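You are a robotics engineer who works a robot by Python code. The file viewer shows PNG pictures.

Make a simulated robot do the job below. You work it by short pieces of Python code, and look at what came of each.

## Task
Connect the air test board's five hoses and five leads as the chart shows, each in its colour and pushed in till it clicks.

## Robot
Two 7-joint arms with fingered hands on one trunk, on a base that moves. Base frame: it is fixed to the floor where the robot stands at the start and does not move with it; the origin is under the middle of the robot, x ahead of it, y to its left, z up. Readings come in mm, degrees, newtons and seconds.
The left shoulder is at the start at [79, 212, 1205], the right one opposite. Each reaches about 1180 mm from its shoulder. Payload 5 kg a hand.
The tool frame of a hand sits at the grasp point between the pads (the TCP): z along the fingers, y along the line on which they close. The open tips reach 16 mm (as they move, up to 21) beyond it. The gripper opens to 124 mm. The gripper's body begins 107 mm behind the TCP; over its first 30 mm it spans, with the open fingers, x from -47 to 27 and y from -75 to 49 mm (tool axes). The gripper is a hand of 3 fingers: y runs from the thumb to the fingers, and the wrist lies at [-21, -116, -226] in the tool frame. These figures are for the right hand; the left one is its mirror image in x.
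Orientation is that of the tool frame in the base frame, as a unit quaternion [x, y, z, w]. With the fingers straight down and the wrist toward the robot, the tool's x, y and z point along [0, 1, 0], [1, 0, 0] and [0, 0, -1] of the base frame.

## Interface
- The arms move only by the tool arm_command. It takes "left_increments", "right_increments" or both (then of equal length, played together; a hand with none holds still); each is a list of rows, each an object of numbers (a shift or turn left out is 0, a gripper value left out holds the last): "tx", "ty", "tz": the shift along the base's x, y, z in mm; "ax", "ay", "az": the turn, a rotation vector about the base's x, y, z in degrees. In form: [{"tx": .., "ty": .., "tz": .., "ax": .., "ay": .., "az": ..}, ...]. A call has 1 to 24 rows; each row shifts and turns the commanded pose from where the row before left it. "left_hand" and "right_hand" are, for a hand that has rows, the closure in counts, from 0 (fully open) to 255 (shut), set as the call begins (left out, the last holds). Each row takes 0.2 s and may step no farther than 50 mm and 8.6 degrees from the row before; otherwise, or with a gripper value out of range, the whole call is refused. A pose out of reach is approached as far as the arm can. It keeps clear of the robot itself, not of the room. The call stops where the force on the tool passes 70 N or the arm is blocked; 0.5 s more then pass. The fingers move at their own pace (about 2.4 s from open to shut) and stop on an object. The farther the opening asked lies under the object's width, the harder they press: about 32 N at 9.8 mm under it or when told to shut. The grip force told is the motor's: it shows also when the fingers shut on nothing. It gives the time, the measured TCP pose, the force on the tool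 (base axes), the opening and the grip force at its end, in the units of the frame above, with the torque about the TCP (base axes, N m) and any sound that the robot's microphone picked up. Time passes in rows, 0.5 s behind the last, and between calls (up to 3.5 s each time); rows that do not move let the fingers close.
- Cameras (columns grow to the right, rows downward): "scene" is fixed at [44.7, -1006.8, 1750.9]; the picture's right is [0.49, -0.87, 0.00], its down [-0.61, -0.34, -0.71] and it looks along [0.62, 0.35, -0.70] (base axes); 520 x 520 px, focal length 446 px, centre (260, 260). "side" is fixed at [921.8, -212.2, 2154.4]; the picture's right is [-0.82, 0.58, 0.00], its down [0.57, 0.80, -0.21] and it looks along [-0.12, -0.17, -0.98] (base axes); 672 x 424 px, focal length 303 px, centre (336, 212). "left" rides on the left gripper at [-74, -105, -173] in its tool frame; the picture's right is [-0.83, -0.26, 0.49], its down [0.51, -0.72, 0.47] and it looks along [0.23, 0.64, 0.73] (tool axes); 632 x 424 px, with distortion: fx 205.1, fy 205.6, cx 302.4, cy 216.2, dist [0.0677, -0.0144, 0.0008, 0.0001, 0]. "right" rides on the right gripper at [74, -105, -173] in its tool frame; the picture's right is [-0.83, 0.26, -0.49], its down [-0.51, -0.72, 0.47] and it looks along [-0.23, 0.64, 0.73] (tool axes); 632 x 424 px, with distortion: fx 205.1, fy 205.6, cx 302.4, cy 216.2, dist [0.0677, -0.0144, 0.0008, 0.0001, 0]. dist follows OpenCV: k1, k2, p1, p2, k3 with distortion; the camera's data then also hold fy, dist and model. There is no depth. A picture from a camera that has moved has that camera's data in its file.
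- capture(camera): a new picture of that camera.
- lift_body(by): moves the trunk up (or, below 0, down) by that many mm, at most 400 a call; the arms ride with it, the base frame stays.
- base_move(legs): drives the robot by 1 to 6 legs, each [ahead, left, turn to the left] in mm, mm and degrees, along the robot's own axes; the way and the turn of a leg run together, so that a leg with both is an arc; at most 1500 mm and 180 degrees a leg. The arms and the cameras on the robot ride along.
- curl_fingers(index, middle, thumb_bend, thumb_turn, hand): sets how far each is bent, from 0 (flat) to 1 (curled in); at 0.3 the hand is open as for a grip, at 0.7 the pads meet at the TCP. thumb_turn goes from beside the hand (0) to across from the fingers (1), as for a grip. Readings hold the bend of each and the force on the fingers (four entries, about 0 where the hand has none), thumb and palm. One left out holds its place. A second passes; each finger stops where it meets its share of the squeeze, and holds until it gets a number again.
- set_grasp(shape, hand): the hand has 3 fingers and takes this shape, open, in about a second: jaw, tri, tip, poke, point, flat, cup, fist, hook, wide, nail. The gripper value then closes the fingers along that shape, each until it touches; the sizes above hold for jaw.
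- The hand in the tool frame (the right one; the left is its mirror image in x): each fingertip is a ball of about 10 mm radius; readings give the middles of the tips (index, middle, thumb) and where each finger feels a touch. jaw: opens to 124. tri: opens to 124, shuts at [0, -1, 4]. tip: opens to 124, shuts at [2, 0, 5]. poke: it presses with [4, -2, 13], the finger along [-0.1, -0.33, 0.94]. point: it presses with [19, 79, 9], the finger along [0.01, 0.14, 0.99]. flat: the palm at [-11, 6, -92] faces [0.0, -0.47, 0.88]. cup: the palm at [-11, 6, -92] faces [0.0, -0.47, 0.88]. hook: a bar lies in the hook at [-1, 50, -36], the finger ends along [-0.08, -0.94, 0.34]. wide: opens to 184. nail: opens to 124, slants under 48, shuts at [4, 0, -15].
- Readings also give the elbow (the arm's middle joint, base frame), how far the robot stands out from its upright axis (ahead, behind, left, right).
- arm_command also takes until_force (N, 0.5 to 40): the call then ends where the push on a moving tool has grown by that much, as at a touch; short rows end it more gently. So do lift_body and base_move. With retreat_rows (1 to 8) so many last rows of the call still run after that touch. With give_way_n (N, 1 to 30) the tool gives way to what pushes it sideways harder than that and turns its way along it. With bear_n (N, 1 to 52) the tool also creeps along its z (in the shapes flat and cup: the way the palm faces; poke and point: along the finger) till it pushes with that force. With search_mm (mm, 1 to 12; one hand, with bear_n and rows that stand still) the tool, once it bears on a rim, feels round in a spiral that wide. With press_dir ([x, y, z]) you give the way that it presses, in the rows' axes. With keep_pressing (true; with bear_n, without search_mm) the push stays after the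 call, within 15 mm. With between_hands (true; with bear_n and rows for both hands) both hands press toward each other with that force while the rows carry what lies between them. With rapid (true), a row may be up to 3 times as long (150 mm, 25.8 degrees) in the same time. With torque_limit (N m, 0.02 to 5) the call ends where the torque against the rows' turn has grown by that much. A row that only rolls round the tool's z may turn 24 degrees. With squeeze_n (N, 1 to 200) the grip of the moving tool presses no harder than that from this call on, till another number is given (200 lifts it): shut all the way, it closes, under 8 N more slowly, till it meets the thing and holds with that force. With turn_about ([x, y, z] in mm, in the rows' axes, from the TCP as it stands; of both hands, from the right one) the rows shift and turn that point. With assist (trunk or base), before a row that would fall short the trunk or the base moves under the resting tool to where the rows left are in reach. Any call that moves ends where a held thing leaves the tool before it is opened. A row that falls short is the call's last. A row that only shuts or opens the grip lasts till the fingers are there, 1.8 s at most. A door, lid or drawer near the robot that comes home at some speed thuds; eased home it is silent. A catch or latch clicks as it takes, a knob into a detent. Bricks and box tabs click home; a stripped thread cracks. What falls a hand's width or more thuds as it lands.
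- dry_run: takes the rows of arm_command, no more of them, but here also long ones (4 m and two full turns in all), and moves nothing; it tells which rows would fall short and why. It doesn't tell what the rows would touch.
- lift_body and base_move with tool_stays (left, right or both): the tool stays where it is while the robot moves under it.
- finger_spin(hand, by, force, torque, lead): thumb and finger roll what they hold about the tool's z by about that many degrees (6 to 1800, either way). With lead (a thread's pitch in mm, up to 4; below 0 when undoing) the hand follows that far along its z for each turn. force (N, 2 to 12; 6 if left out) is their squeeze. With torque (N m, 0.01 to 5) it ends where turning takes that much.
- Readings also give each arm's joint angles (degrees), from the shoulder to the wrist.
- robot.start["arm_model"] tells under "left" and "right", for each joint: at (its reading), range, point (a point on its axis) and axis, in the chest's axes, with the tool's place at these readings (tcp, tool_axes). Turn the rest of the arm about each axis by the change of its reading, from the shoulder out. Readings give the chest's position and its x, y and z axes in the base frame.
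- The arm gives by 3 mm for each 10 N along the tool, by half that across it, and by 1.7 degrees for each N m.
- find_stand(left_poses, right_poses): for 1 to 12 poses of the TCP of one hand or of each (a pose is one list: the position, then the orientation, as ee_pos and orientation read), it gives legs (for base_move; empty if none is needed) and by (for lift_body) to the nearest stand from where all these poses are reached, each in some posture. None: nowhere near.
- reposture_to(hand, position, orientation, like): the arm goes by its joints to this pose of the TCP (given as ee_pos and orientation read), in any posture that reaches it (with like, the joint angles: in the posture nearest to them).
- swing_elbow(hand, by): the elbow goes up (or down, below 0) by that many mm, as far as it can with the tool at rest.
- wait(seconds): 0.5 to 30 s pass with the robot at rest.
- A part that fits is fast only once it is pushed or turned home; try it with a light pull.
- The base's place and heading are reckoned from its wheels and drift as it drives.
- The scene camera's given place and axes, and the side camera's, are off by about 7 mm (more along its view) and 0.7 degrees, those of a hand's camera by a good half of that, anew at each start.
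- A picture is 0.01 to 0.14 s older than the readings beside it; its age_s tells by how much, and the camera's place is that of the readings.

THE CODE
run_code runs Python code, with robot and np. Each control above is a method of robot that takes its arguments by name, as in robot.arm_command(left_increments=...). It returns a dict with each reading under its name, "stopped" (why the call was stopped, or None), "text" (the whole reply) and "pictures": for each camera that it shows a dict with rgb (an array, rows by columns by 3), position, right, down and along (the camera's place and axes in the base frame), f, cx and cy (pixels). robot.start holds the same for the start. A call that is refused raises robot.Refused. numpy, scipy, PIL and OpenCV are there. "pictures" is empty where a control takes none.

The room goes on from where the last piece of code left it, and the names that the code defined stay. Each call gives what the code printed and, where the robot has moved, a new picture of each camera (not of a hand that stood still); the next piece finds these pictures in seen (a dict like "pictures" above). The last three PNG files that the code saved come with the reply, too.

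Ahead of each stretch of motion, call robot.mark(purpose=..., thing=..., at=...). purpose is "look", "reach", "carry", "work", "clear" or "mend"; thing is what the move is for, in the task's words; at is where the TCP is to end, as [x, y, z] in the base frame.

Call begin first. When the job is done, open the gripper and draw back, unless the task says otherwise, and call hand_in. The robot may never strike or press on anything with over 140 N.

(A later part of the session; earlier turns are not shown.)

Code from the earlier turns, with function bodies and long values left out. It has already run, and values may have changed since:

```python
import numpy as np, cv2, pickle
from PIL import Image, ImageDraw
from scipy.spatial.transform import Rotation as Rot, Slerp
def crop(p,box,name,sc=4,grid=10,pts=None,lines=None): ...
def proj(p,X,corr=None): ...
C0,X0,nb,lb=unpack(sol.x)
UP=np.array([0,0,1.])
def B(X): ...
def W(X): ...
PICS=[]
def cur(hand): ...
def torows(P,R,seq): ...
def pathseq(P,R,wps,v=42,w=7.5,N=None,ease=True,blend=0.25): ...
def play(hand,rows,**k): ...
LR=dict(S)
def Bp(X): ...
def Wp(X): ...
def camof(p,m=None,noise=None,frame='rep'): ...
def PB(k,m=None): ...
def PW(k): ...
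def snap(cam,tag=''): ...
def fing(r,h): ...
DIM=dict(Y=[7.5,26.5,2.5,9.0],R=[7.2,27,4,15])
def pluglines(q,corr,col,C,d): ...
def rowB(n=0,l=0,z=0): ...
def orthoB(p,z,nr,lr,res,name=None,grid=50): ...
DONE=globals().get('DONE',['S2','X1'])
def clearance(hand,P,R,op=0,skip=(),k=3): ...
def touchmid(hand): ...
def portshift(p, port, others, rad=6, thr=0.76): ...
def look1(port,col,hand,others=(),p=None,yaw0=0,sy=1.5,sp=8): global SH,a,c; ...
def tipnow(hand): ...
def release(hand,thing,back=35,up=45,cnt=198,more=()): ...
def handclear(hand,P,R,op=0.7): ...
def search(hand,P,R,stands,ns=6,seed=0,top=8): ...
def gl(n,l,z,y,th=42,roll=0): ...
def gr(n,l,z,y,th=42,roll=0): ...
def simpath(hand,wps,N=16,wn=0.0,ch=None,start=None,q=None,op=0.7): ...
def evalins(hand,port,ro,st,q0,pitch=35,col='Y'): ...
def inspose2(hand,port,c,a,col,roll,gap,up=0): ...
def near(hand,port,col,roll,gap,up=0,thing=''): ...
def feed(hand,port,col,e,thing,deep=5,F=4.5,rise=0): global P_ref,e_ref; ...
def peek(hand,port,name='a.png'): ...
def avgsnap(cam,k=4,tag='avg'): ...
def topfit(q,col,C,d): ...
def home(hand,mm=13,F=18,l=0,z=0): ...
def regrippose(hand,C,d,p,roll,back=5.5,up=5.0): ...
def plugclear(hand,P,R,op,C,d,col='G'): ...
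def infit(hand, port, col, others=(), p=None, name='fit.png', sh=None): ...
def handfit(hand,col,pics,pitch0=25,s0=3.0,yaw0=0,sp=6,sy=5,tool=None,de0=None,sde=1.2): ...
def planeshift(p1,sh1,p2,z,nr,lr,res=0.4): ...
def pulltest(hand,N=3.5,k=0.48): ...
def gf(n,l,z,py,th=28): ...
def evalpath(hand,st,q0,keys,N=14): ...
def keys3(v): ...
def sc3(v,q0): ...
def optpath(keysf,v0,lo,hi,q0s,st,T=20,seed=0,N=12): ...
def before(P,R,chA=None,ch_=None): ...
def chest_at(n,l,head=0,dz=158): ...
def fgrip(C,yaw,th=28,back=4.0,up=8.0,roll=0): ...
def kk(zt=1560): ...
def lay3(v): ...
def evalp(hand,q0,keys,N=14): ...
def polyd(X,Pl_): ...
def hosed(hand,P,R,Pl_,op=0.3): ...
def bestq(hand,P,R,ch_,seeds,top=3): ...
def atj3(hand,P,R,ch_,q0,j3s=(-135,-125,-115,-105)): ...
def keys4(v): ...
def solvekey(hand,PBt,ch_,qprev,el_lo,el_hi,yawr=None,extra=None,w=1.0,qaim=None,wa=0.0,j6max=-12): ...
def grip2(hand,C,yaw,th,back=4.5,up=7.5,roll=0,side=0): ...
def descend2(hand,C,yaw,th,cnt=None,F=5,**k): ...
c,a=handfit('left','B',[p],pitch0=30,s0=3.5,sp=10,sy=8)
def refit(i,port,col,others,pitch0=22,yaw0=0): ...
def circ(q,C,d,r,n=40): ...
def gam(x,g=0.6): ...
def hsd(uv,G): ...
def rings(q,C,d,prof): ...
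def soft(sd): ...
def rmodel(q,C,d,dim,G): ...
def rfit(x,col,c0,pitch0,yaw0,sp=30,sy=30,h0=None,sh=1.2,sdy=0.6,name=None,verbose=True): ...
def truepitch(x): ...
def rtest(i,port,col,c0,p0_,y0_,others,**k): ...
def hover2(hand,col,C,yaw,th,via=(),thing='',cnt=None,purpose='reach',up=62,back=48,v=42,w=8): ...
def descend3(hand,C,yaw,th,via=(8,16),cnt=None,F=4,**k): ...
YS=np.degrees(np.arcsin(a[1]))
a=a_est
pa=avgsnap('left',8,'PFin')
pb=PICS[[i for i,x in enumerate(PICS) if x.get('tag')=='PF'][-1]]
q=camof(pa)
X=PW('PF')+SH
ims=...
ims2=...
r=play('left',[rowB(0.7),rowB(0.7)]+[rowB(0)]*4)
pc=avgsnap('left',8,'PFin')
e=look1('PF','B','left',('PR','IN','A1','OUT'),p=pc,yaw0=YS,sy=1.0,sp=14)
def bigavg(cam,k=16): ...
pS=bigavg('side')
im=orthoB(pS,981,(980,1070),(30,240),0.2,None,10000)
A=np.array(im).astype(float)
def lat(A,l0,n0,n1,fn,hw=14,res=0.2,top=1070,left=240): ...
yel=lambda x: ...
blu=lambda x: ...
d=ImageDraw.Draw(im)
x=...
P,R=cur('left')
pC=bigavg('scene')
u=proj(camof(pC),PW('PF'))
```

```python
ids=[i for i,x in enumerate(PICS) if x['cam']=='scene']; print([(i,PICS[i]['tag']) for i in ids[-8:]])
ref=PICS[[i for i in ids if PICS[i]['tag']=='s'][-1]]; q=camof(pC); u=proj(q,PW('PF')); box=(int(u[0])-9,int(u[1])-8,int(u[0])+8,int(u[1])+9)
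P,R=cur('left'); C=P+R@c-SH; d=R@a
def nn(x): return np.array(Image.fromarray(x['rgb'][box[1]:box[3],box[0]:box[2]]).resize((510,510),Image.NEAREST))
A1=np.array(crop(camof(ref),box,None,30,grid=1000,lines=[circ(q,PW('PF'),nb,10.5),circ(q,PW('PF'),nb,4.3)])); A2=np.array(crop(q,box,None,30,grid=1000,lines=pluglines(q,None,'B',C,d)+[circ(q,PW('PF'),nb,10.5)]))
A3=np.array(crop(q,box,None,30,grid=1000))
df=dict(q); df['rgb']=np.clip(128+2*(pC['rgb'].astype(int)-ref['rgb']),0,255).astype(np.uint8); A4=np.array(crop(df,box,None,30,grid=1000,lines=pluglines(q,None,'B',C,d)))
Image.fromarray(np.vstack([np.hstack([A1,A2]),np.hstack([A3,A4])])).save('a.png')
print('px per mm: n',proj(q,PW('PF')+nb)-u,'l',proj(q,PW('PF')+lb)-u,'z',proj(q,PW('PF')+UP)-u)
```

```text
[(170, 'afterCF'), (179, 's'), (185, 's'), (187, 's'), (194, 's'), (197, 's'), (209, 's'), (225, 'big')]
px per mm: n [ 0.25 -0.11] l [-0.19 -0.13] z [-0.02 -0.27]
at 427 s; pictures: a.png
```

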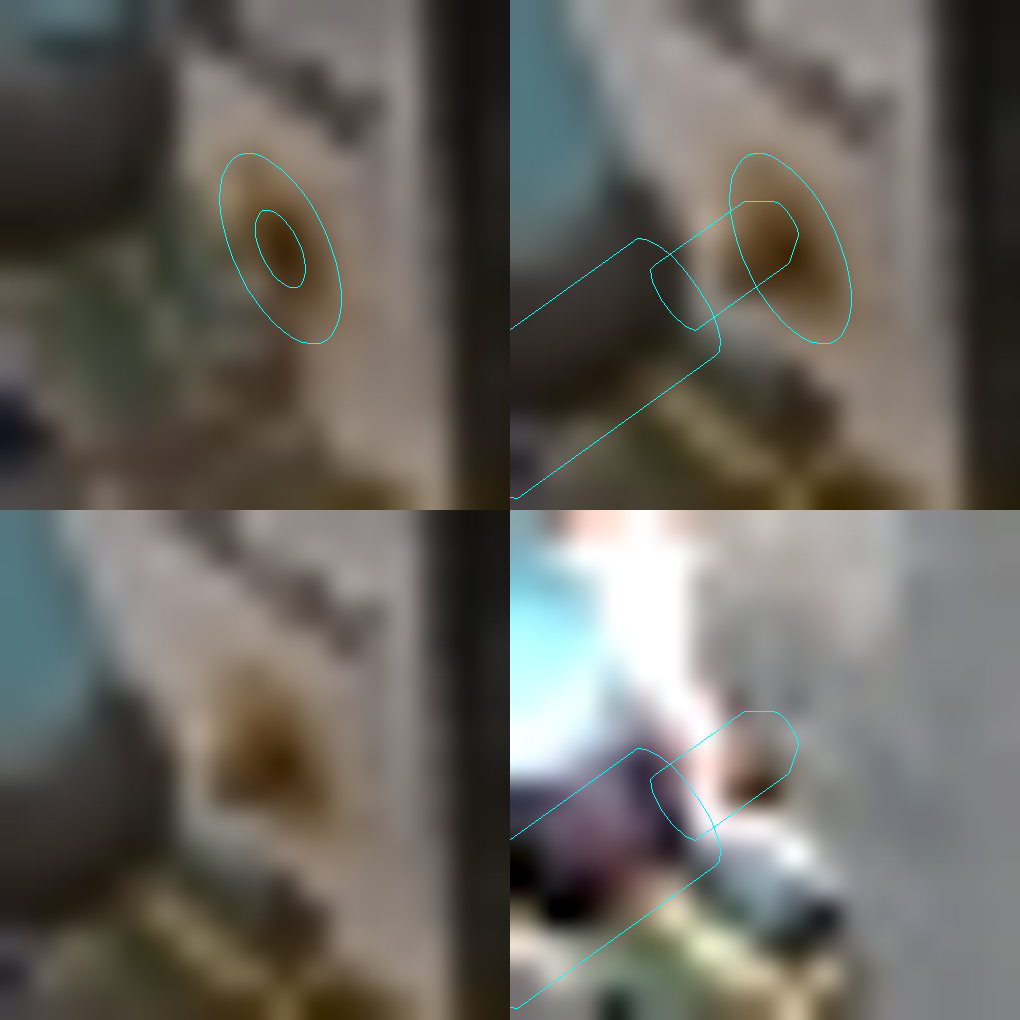

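```python
ref=PICS[197]
A=[np.array(crop(camof(x),box,None,30,grid=1000,lines=[circ(q,PW('PF'),nb,4.3)])) for x in (ref,PICS[209],pC)]
D=[]
for x in (ref,PICS[209],pC):
    df=dict(q); df['rgb']=np.clip(128+2.5*(x['rgb'].astype(int)-ref['rgb']),0,255).astype(np.uint8); D.append(np.array(crop(df,box,None,30,grid=1000,lines=[circ(q,PW('PF'),nb,4.3)]+(pluglines(q,None,'B',C,d) if x is pC else []))))
Image.fromarray(np.vstack([np.hstack(A),np.hstack(D)])).save('a.png')
```

```text
at 427 s; pictures: a.png
```

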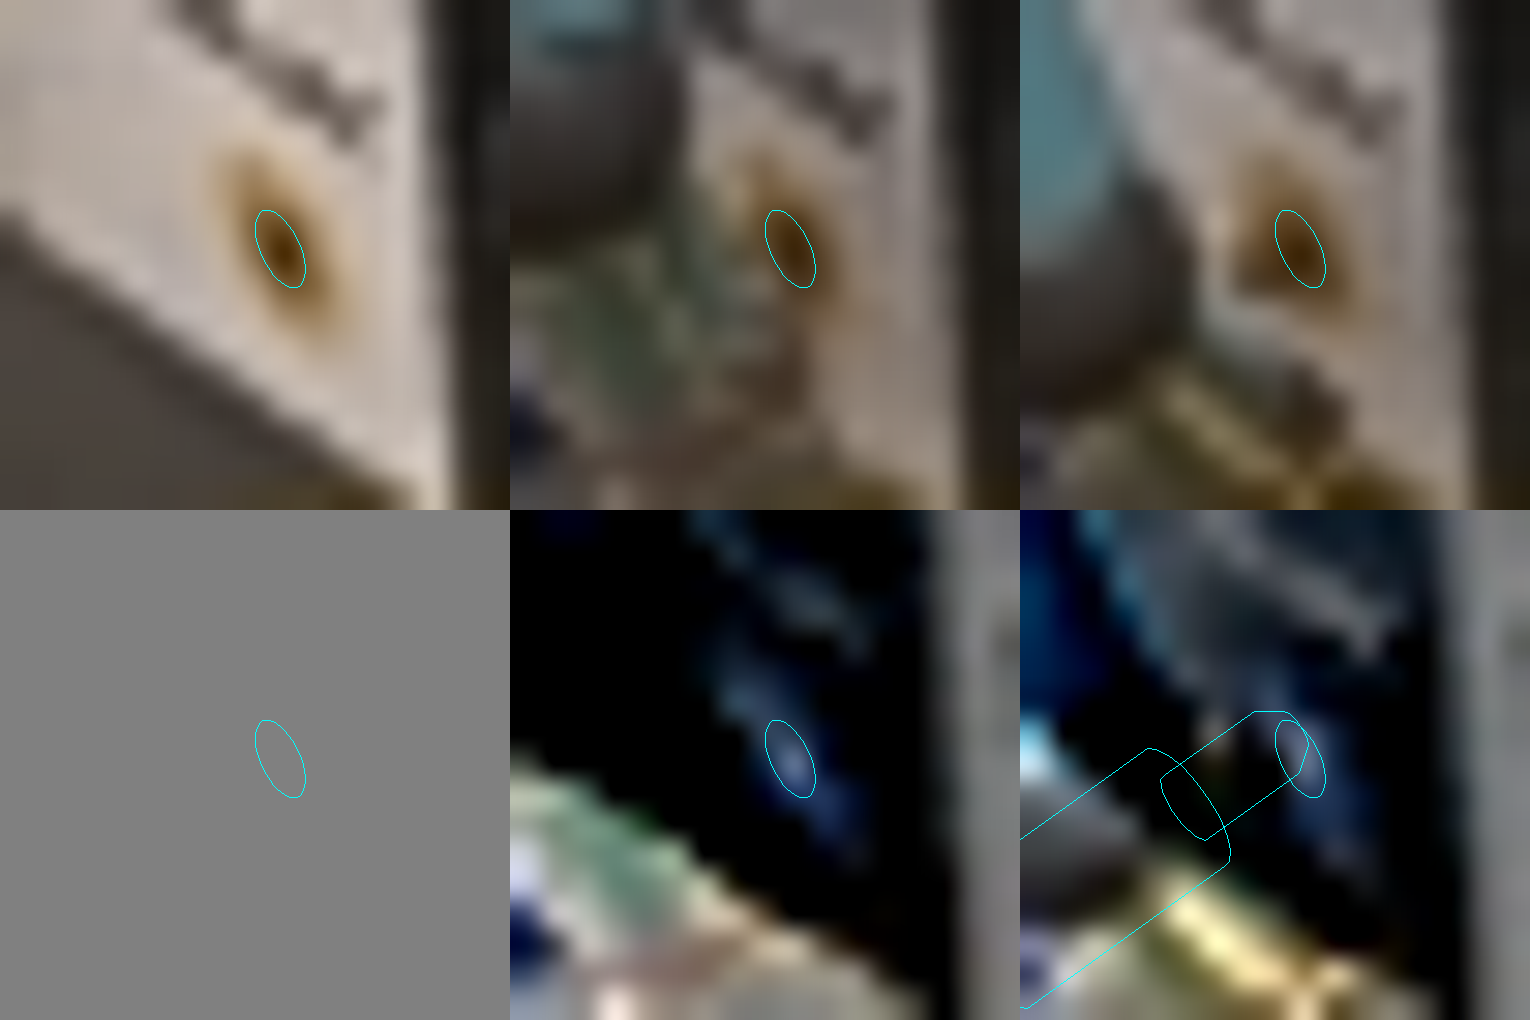

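```python
def reaim(hand,col,dn,dl,dz,dpitch,dyaw_=0,back=1.5,deep=8,F=3.5,rise=0):
    # turn the plug about its tip (dpitch>0: nose goes down relative to the tail), shift the tip, then feed
    P,R=cur(hand); tip=P+R@(c+a*(DIM[col][1]/2+DIM[col][3])); T=Rot.from_rotvec(lb*np.radians(dpitch)+UP*np.radians(dyaw_)).as_matrix()
    P1=P-nb*back; R2=T@R; P2=tip+W([-back+dn,dl,dz])+T@(P-tip)
    seq=[(P1,R)]+pathseq(P1,R,[(P2,R2)],v=2.5,w=2.5,ease=False); k=int(round((deep+back)/1.2))
    return torows(P,R,seq),[rowB(1.2,0,rise/k)]*k
r1,r2=reaim('left','B',0,-0.8,-1.6,9,back=2.2)
P,R=cur('left'); tip0=P+R@(c+a*28.5)
r=play('left',r1); r=play('left',r2,until_force=3.5); P,R=cur('left'); print('tip moved',B(P+R@(c+a*28.5)-tip0)); fing(r,'left')
pc=avgsnap('left',6,'PFin'); e=look1('PF','B','left',('PR','IN','A1','OUT'),p=pc,yaw0=YS,sy=1.0,sp=14); peek('left','PF')
```

```text
stopped: None | t 428.2
  left B [1030.86   71.4   972.7 ] F [-0.24 -0.51  0.5 ] open 2.8 grip 10.7 q [27.2, 14.3, 2.8, 106.2, -17.4, -99.8, 84.7] el [554. -95. 949.]
   ['left_touch: [[-1.9, 3.6, -7.4], -, [-0.6, -10.2, -6.9]]', "left joints allow a turn about the tool's z of: [110.0, -160.0]"]
stopped: stopped in row 5 (left hand): the force on the tool changed by as much as was asked; the commanded pose now lies on the row's line, as far along as the tool got | t 429.6
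  left B [1031.55   70.7   974.1 ] F [-1.16  0.53 -0.5 ] open 2.1 grip 14.4 q [27.3, 14.2, 2.9, 106.0, -17.4, -99.7, 84.7] el [554. -91. 950.]
   ['left_touch: [[-4.1, 4.4, -5.5], -, [-2.0, -8.6, -6.6]]', "left joints allow a turn about the tool's z of: [110.0, -160.0]", "stopped in row 5 (left hand): the force on the tool changed by as much as was asked; the commanded pose now lies on the row's line, as far along as the tool got"]
tip moved [-2.55  0.66 -1.38]
  tips [[-8.0, 11.1, -12.7], [11.4, -1.9, -71.3], [-2.3, -16.9, -16.0]] ff [14.7, 0.0, 0.0, 0.0, 14.3, 0.1] bend [0.74, 1.0, 0.5, 1.0] mom [-0.03 -0.02 -0.02]
in hand: centre [-4.29 -3.37 -7.07] pitch 20.9 yaw -3.8 along 1.8 dy -0.35 h 7.1 (prior 6.8) score 332
  board shift [-0.07  0.47 -1.56] {'IN': [-0.1, 0.3], 'A1': [0.1, -0.2]}
  touch mid [-3.05 -2.1  -6.05] tip - port [-1.24  1.44  4.73] aim left 1.7 up 4.0 ray [ 0.12  0.43 -0.9 ]
at 430 s; pictures: scene, left, side, fit.png, a.png
```

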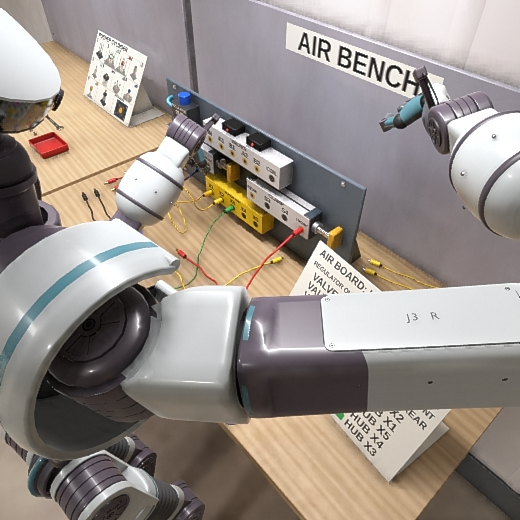

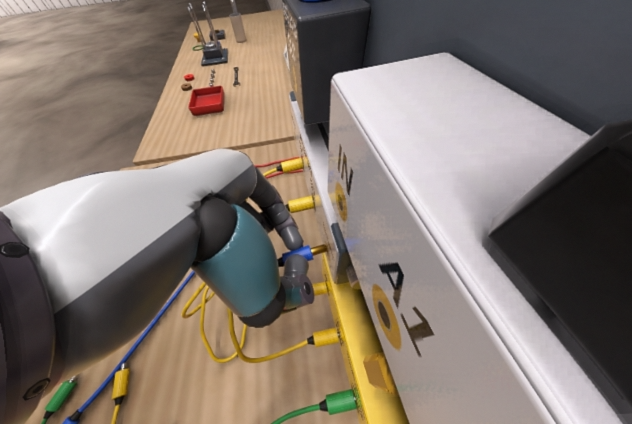

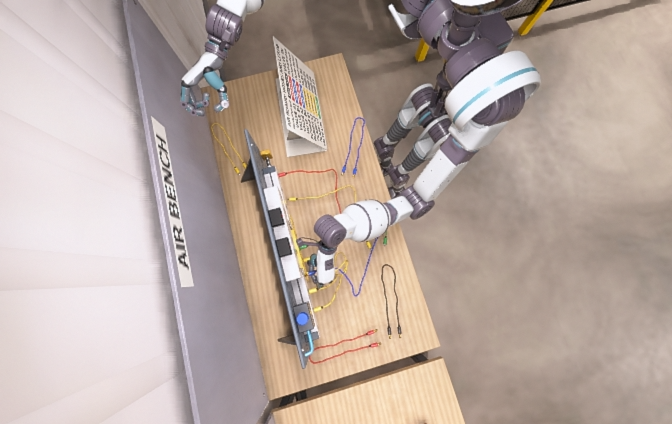

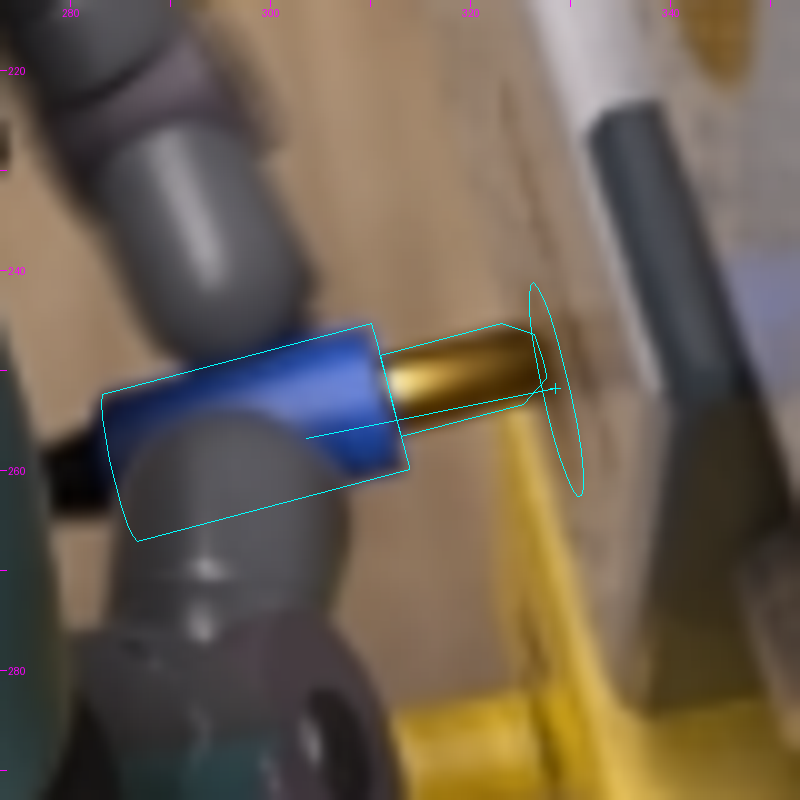

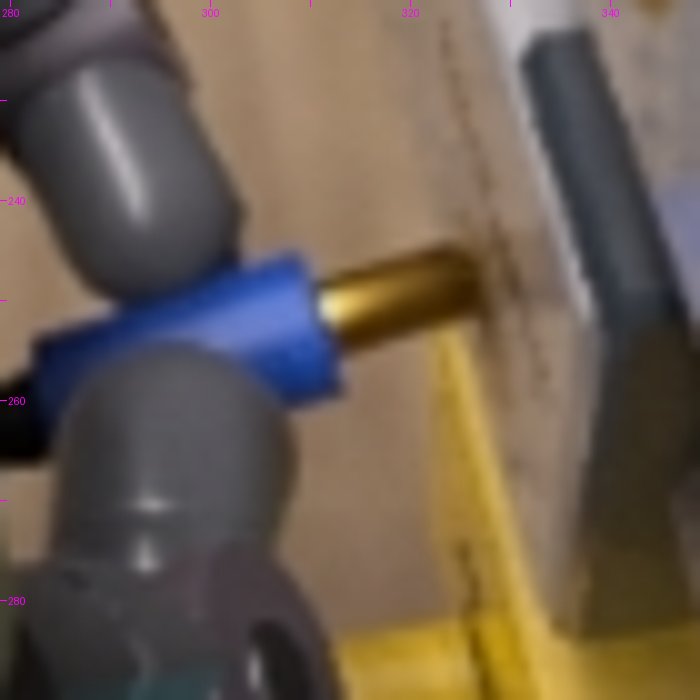

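```python
pS=bigavg('side',10); A=np.array(orthoB(pS,981,(980,1070),(30,240),0.2,None,10000)).astype(float)
print('S2',lat(A,135,1024,1044,yel),'blue',[lat(A,70,n_,n_+8,blu) for n_ in (1004,1012,1020,1026)]); P,R=cur('left'); print('fit centre',Bp(P+R@c)-B(SH))
r=play('left',[rowB(-2.0),rowB(-0.5,-1.25,-1.25),rowB(0,-1.25,-1.25),rowB(0)])
pc=avgsnap('left',6,'PFin'); e=look1('PF','B','left',('PR','IN','A1','OUT'),p=pc,yaw0=YS,sy=1.0,sp=14)
pS=bigavg('side',10); im=orthoB(pS,981,(980,1070),(30,240),0.2,'a.png',10000); A=np.array(im).astype(float)
print('S2',lat(A,135,1024,1044,yel),'blue',[lat(A,70,n_,n_+8,blu) for n_ in (1004,1012,1020,1026)]); P,R=cur('left'); print('fit centre',Bp(P+R@c)-B(SH))
```

```text
S2 134.95 blue [np.float64(70.48), np.float64(71.16), np.float64(71.24), np.float64(71.17)]
fit centre [1020.35   70.6   984.12]
stopped: None | t 431.4
  left B [1029.43   66.92  971.1 ] F [-0.72  0.8  -0.2 ] open 2.4 grip 10.4 q [26.9, 14.0, 2.8, 106.3, -17.6, -99.7, 84.8] el [549. -92. 949.]
   ['left_touch: [[-2.3, 4.6, -6.7], -, [-0.7, -9.2, -7.0]]', "left joints allow a turn about the tool's z of: [110.0, -160.0]"]
in hand: centre [-4.03 -3.32 -7.05] pitch 19.8 yaw -1.7 along 2.5 dy -0.40 h 7.2 (prior 6.8) score 388
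  board shift [-0.16  0.01 -1.34] {'IN': [0.1, 0.1], 'A1': [-0.1, -0.1]}
  touch mid [-1.5  -2.3  -6.85] tip - port [-3.58 -0.89  1.8 ] aim left 3.7 up 4.9 ray [ 0.12  0.43 -0.89]
S2 134.86 blue [np.float64(67.66), np.float64(68.45), np.float64(68.92), np.float64(69.18)]
fit centre [1018.08   67.3   980.78]
at 431 s; pictures: scene, left, side, fit.png, a.png
```

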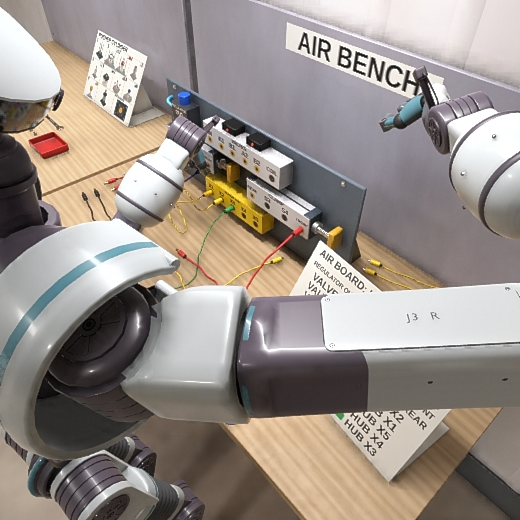

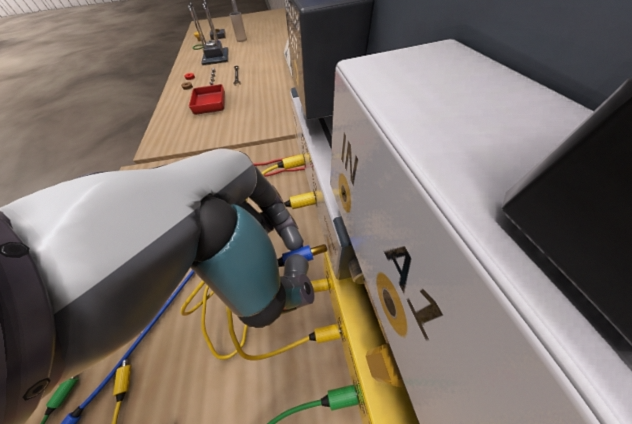

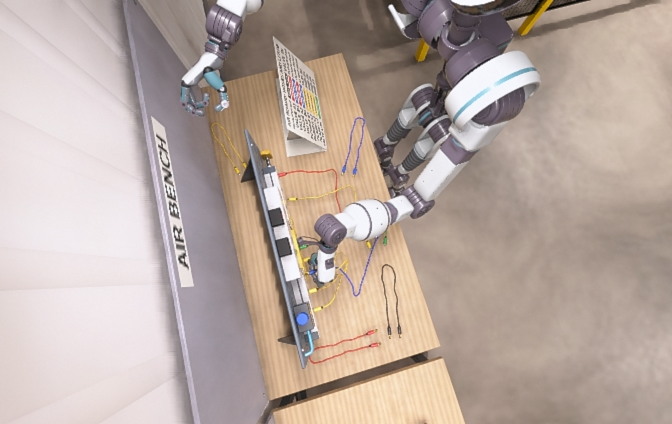

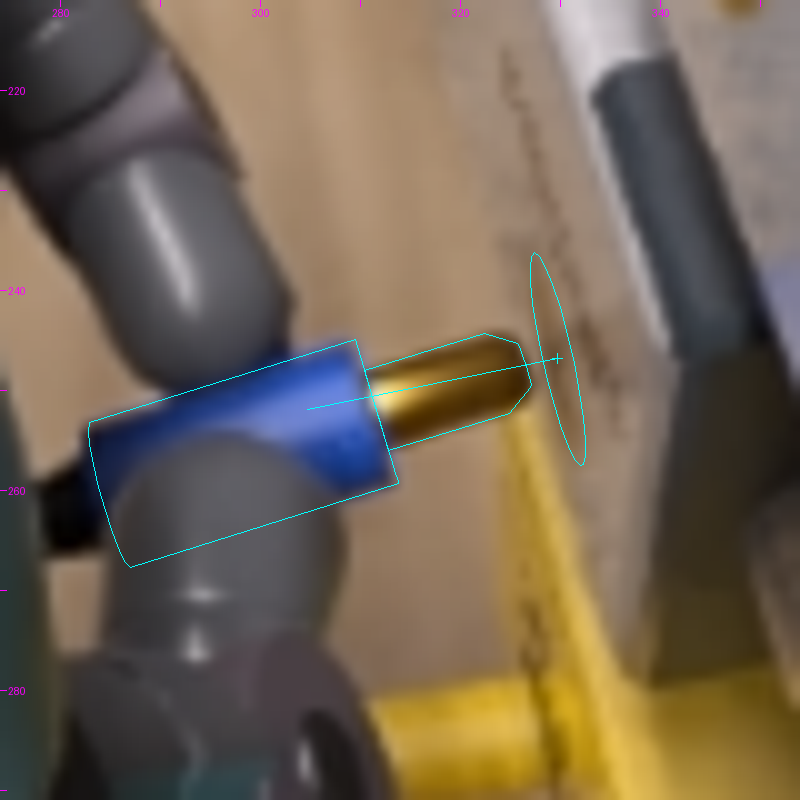

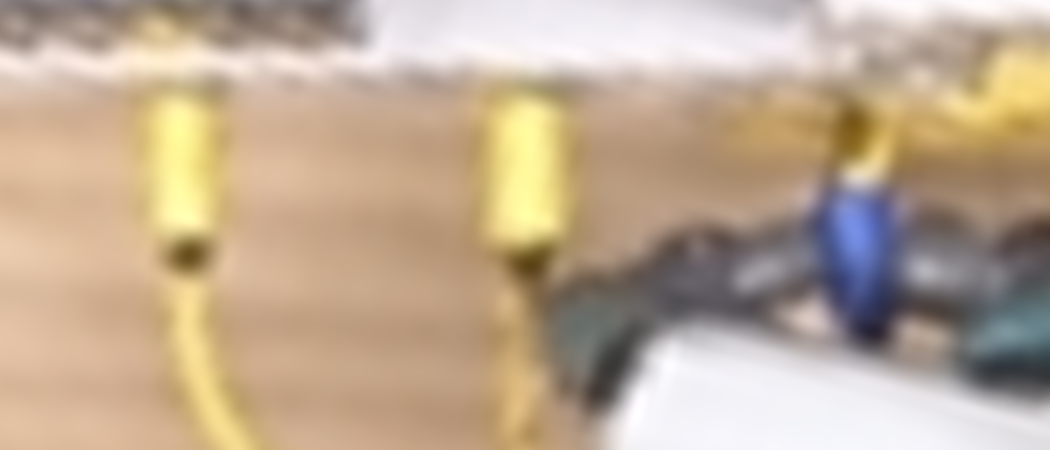

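```python
P_ref,e_ref=cur('left')[0].copy(),np.array(e)
r=play('left',[rowB(1.2)]*4+[rowB(1.2,0.05,0.15)]*6,until_force=4); print(tipnow('left')); fing(r,'left')
pc=avgsnap('left',4,'PFin'); SH_=portshift(pc,'PF',('IN','A1')); peek('left','PF')
```

```text
stopped: stopped in row 9 (left hand): the force on the tool changed by as much as was asked; the commanded pose now lies on the row's line, as far along as the tool got | t 433.6
  left B [1036.39   66.84  973.8 ] F [0.11 1.43 0.1 ] open 2.0 grip 19.1 q [27.6, 13.8, 2.6, 105.3, -17.8, -99.3, 84.8] el [557. -94. 950.]
   ['left_touch: [[-0.9, 4.7, -5.8], -, [0.6, -9.9, -5.5]]', "left joints allow a turn about the tool's z of: [110.0, -160.0]", "stopped in row 9 (left hand): the force on the tool changed by as much as was asked; the commanded pose now lies on the row's line, as far along as the tool got"]
[ 3.38 -0.97  4.5 ]
  tips [[-5.9, 11.2, -13.4], [11.4, -1.9, -71.3], [-2.0, -16.0, -15.8]] ff [18.6, 0.0, 0.1, 0.0, 17.9, 0.0] bend [0.74, 1.0, 0.5, 1.0] mom [-0.04  0.   -0.02]
  board shift [-0.26 -0.26 -0.17] {'IN': [-0.0, 0.0], 'A1': [-0.0, 0.0]}
at 434 s; pictures: scene, left, side, a.png
```

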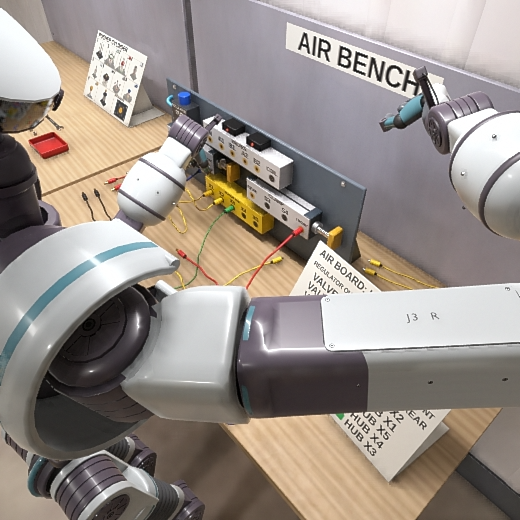

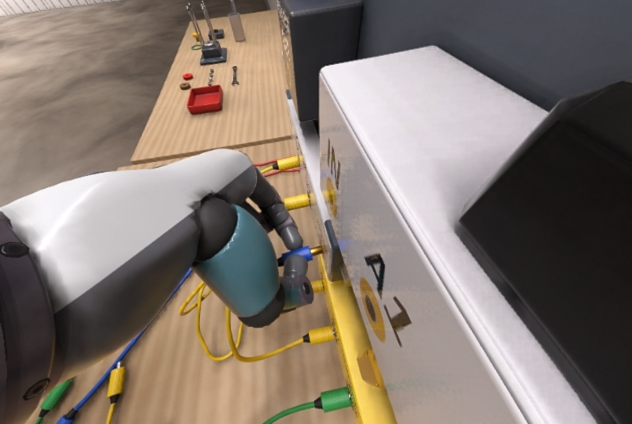

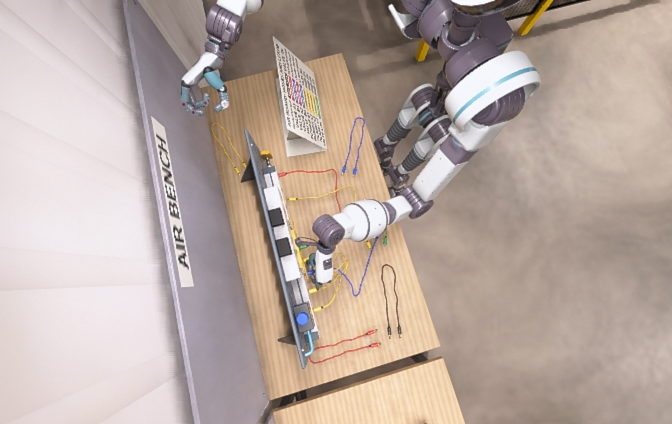

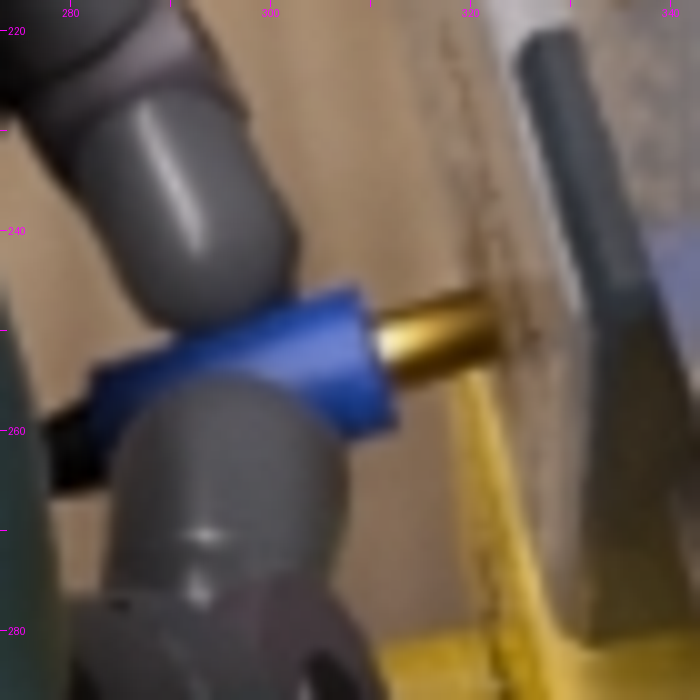

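```python
ok_=home('left',7,16,l=1.2,z=0.3); print(ok_); peek('left','PF')
```

```text
stopped: None | t 435.1
  left B [1042.93   69.04  972.6 ] F [-7.44  1.09  1.1 ] open 1.5 grip 32.3 q [28.3, 13.7, 2.5, 104.3, -18.0, -99.1, 84.8] el [560. -94. 953.]
   ['left_touch: [[-0.1, 5.2, -4.3], -, [0.7, -8.8, -6.0]]', "left joints allow a turn about the tool's z of: [110.0, -160.0]"]
  tip at [9.92 1.23 3.3 ]
  tips [[-5.9, 11.2, -13.4], [11.4, -1.9, -71.3], [-1.6, -16.8, -15.7]] ff [30.1, 0.0, 0.0, 0.1, 29.4, 0.0] bend [0.74, 1.0, 0.5, 1.0] mom [ 0.03 -0.06  0.04]
False
at 435 s; pictures: scene, left, side, a.png
```

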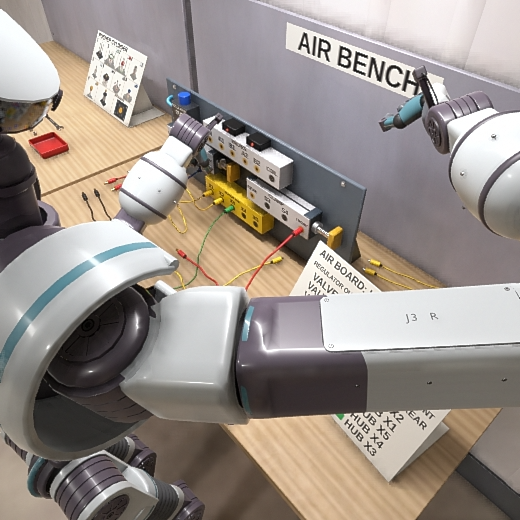

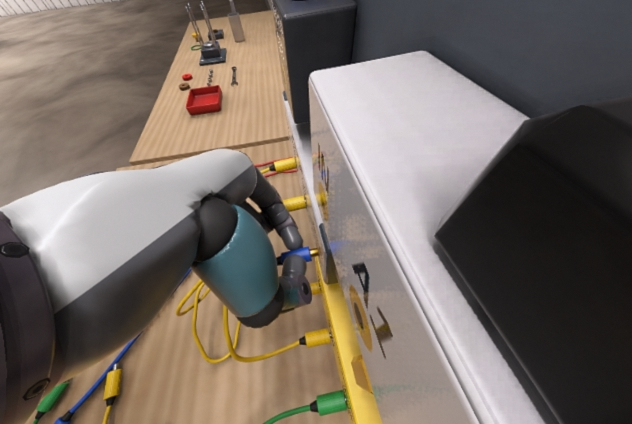

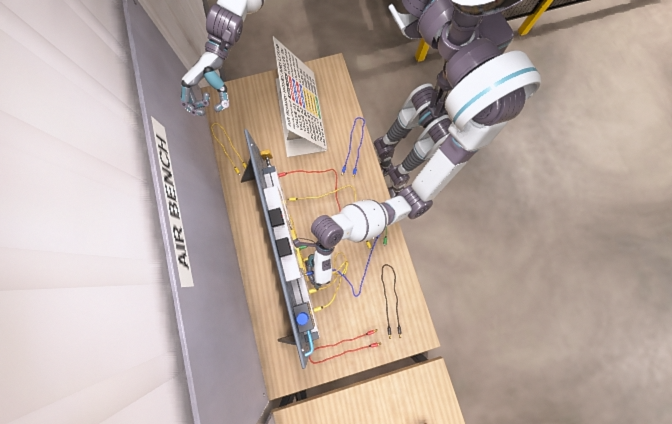

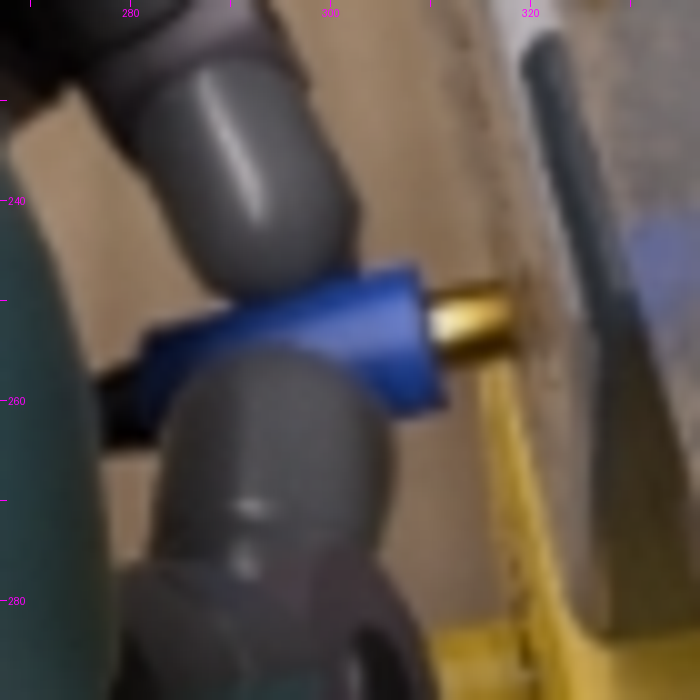

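```python
print(clearance('left',cur('left')[0]+nb*10,cur('left')[1],0,k=4))
ok_=home('left',9.6,14); print(ok_); peek('left','PF')
```

```text
[(0.9, 'pusher', 'thumb'), (10.4, 'S2', 'index'), (15.0, 'sol', 'cam'), (20.0, 'valves', 'thumb')]
stopped: None | t 437.2
  left B [1048.82   68.98  973.8 ] F [-17.48  -0.6   -0.3 ] open 2.1 grip 32.4 q [29.1, 13.5, 2.3, 103.3, -18.2, -98.9, 84.9] el [568. -95. 955.]
   ['left_touch: [[-1.7, 5.5, -6.5], -, [-1.6, -9.1, -8.0]]', "left joints allow a turn about the tool's z of: [110.0, -160.0]"]
  tip at [15.81  1.17  4.5 ]
  tips [[-5.9, 11.2, -13.4], [11.4, -1.9, -71.3], [-0.4, -14.7, -17.4]] ff [31.1, 0.0, 0.1, 0.0, 29.9, 0.0] bend [0.74, 1.0, 0.5, 1.0] mom [ 0.02 -0.08  0.01]
False
at 437 s; pictures: scene, left, side, a.png
```

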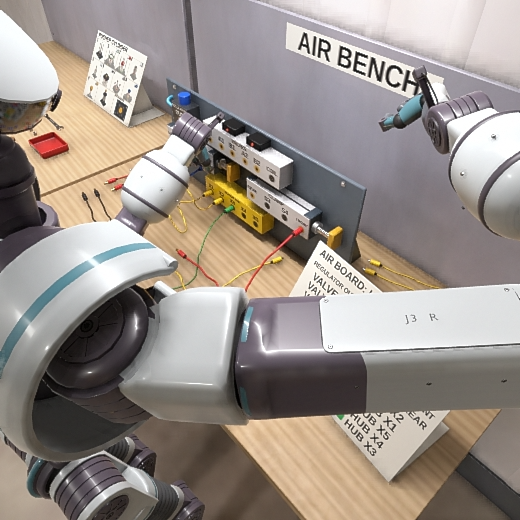

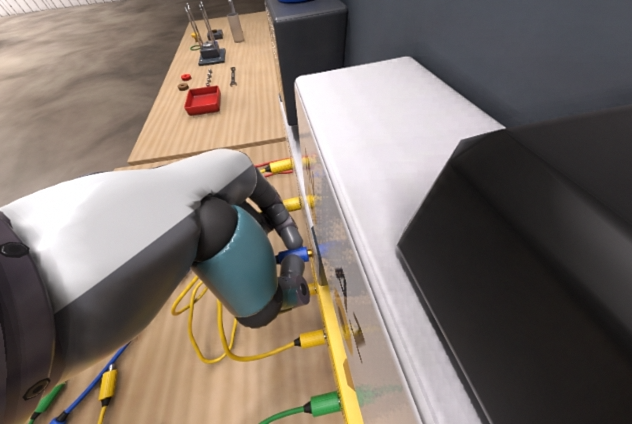

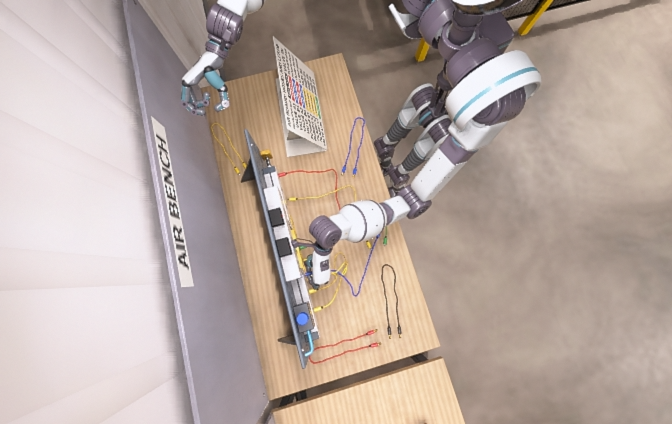

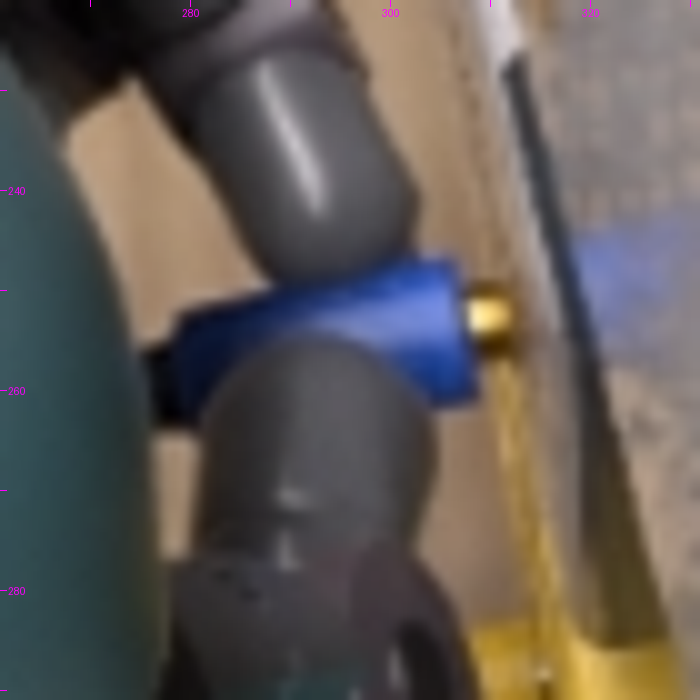

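```python
ok_=home('left',4.8,9); print(ok_); peek('left','PF')
```

```text
stopped: None | t 438.3
  left B [1051.22   69.98  974.9 ] F [-16.04  -1.03   0.1 ] open 2.1 grip 32.1 q [29.6, 13.4, 2.2, 102.6, -18.3, -98.7, 85.0] el [570. -95. 955.]
   ['left_touch: [[-1.9, 5.7, -6.2], -, [-0.7, -9.1, -8.2]]', "left joints allow a turn about the tool's z of: [120.0, -160.0]", 'heard: snap']
  tip at [18.22  2.17  5.6 ]
  tips [[-5.9, 11.2, -13.4], [11.4, -1.9, -71.3], [-0.4, -14.7, -17.4]] ff [30.9, 0.1, 0.0, 0.1, 30.0, 0.1] bend [0.74, 1.0, 0.5, 1.0] mom [-0.02 -0.14 -0.01]
True
at 438 s; pictures: scene, left, side, a.png
```

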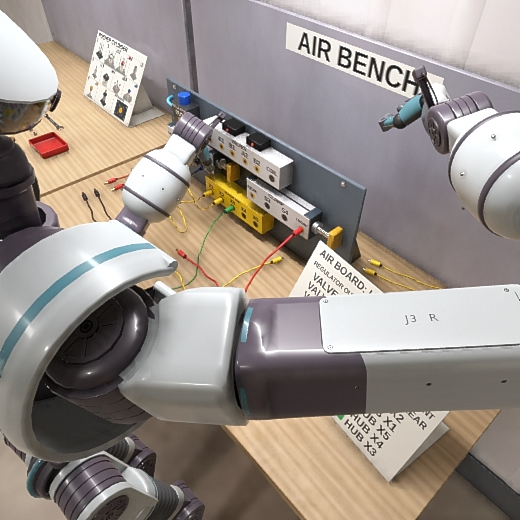

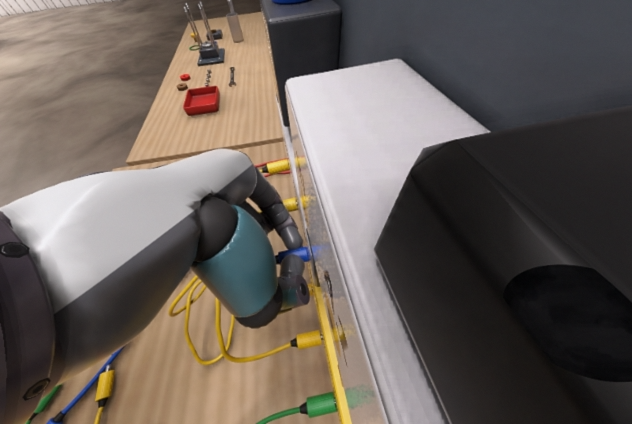

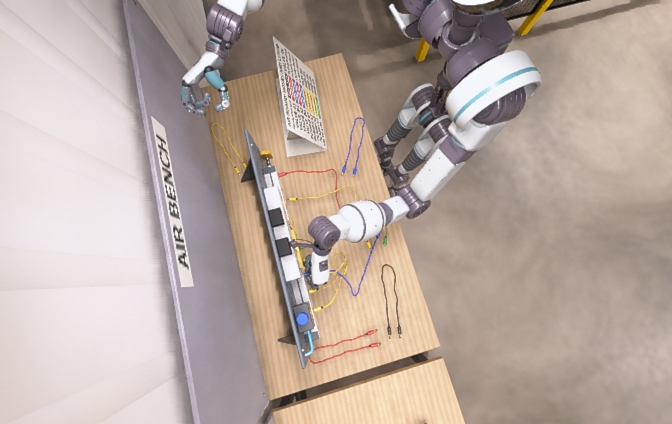

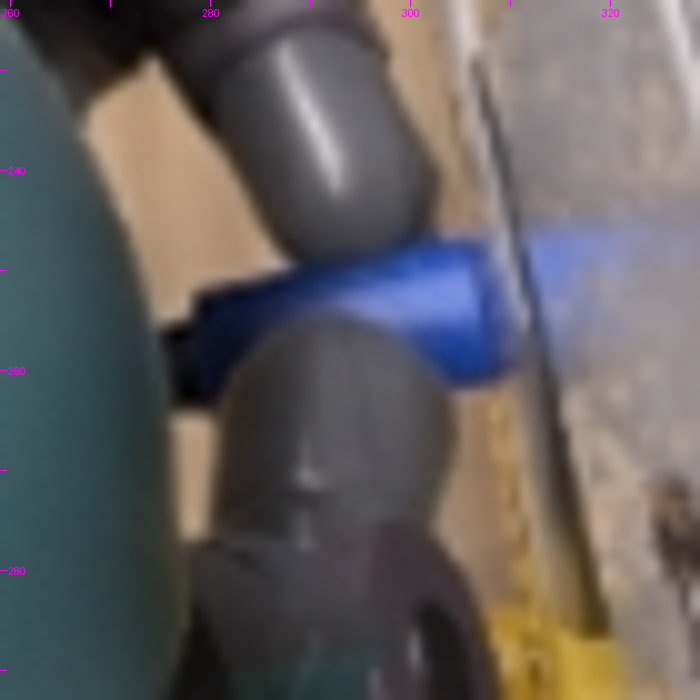

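```python
ok_=pulltest('left')
pc=avgsnap('left',6,'PFhome'); P,R=cur('left'); sh=portshift(pc,'PF',('IN','A1'))
ct=R.T@(PW('PF')+sh-13.5*nb-P); at=R.T@nb; print('true in hand',ct,'pitch %.1f yaw %.1f'%(np.degrees(np.arctan2(at[2],-at[0])),np.degrees(np.arcsin(at[1]))),'touch mid',touchmid('left'),LR['left_fingertips'])
pS=bigavg('side',10); A=np.array(orthoB(pS,981,(980,1070),(30,240),0.2,'a.png',10000)).astype(float)
print('S2',lat(A,135,1024,1044,yel),'blue',[lat(A,70,n_,n_+8,blu) for n_ in (1020,1028,1036,1040)])
c_,a_=handfit('left','B',[pc],pitch0=24,s0=1,yaw0=-4,sp=10,sy=1.5)
```

```text
stopped: None | t 440.0
  left B [1052.64   68.16  973.5 ] F [3.06 0.38 2.4 ] open 2.0 grip 32.6 q [29.2, 13.5, 2.2, 103.1, -18.5, -98.9, 84.7] el [568. -94. 955.]
   ['left_touch: [[-3.3, 4.3, -6.8], -, [-0.7, -8.4, -7.9]]', "left joints allow a turn about the tool's z of: [110.0, -160.0]"]
  PULL held 3.056512730490824
  board shift [1.68 0.1  0.09] {'A1': [0.1, -0.0]}
true in hand [-1.39 -1.42 -8.05] pitch 24.9 yaw -5.2 touch mid [-2.   -2.05 -7.35] [[-5.9, 11.2, -13.4], [11.4, -1.9, -71.3], [-1.5, -15.6, -15.6]]
S2 137.15 blue [np.float64(70.28), np.float64(70.33), np.float64(70.08), np.float64(70.12)]
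in hand: centre [-0.74 -2.17 -8.34] pitch 20.4 yaw -4.5 along -0.6 dy -0.02 h 6.8 (prior 6.8) score 107
at 440 s; pictures: scene, side, a.png, fit.png
```

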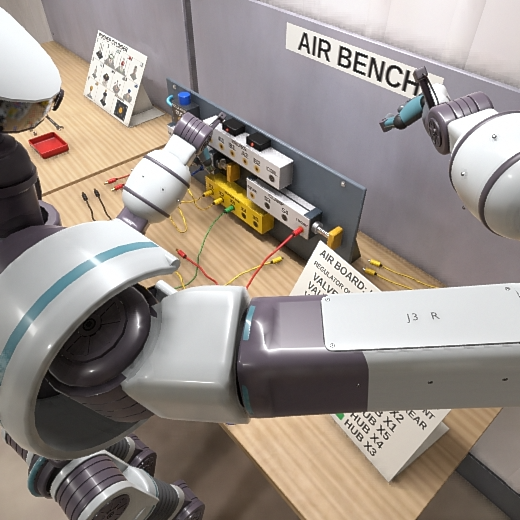

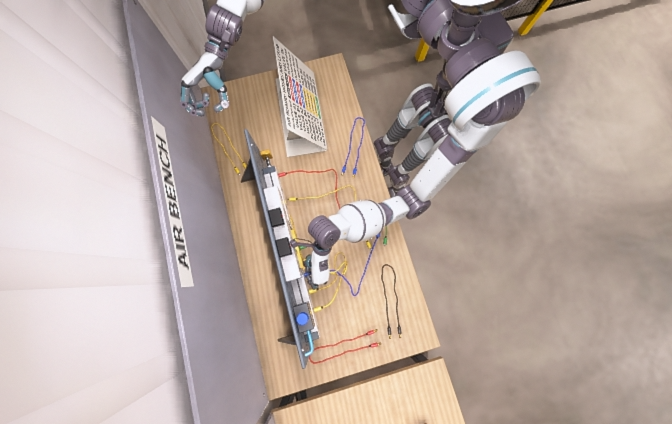

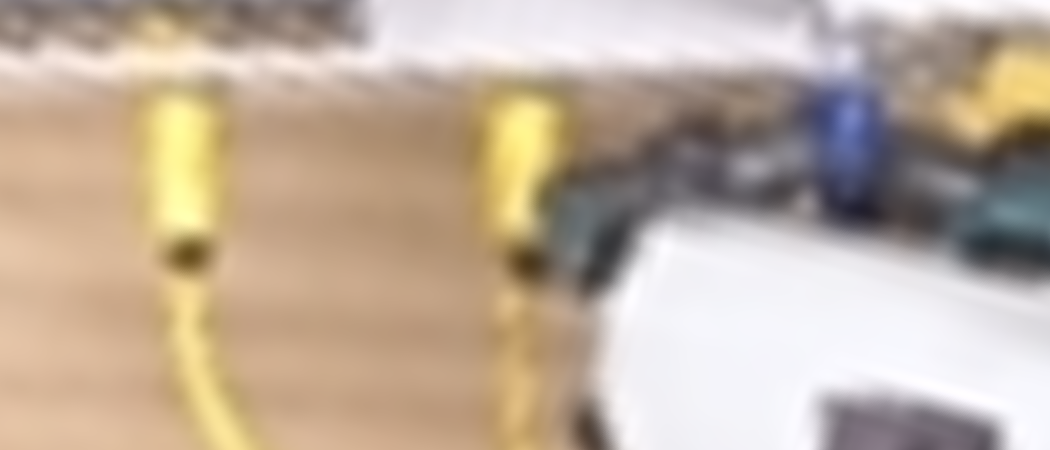

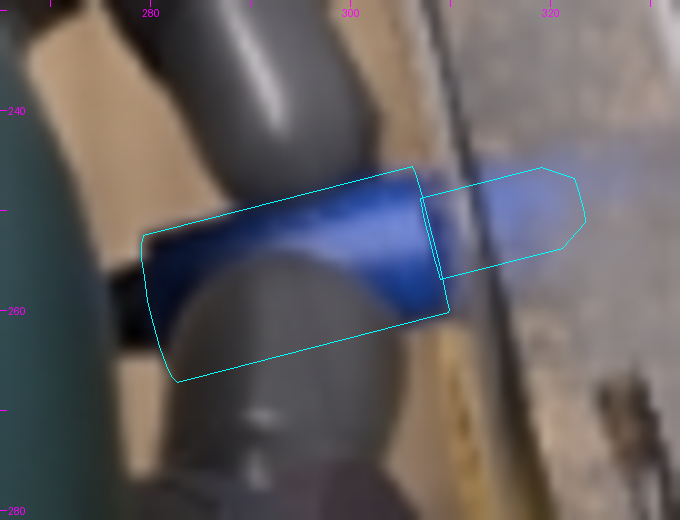

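```python
DONE.append('PF')
r=release('left','blue hose',back=40,up=45,more=[gl(880,90,1030,-45,36)])
pd_=avgsnap('side',3,'s'); orthoB(pd_,825,(600,1150),(-300,400),0.7,'a.png',50)
pl=snap('left','afterPF'); orthoB(pl,826,(620,900),(-200,200),0.4,'b.png',50)
```

```text
stopped: None | t 448.0
  left B [ 891.19   87.54 1029.5 ] F [1.14 0.1  1.2 ] open 28.3 grip 0.1 q [3.7, 27.0, 27.7, 122.8, 39.4, -78.0, 43.6] el [354.  -5. 954.]
   ["left joints allow a turn about the tool's z of: [220.0, -50.0]"]
at 448 s; pictures: scene, left, side, a.png, b.png
```

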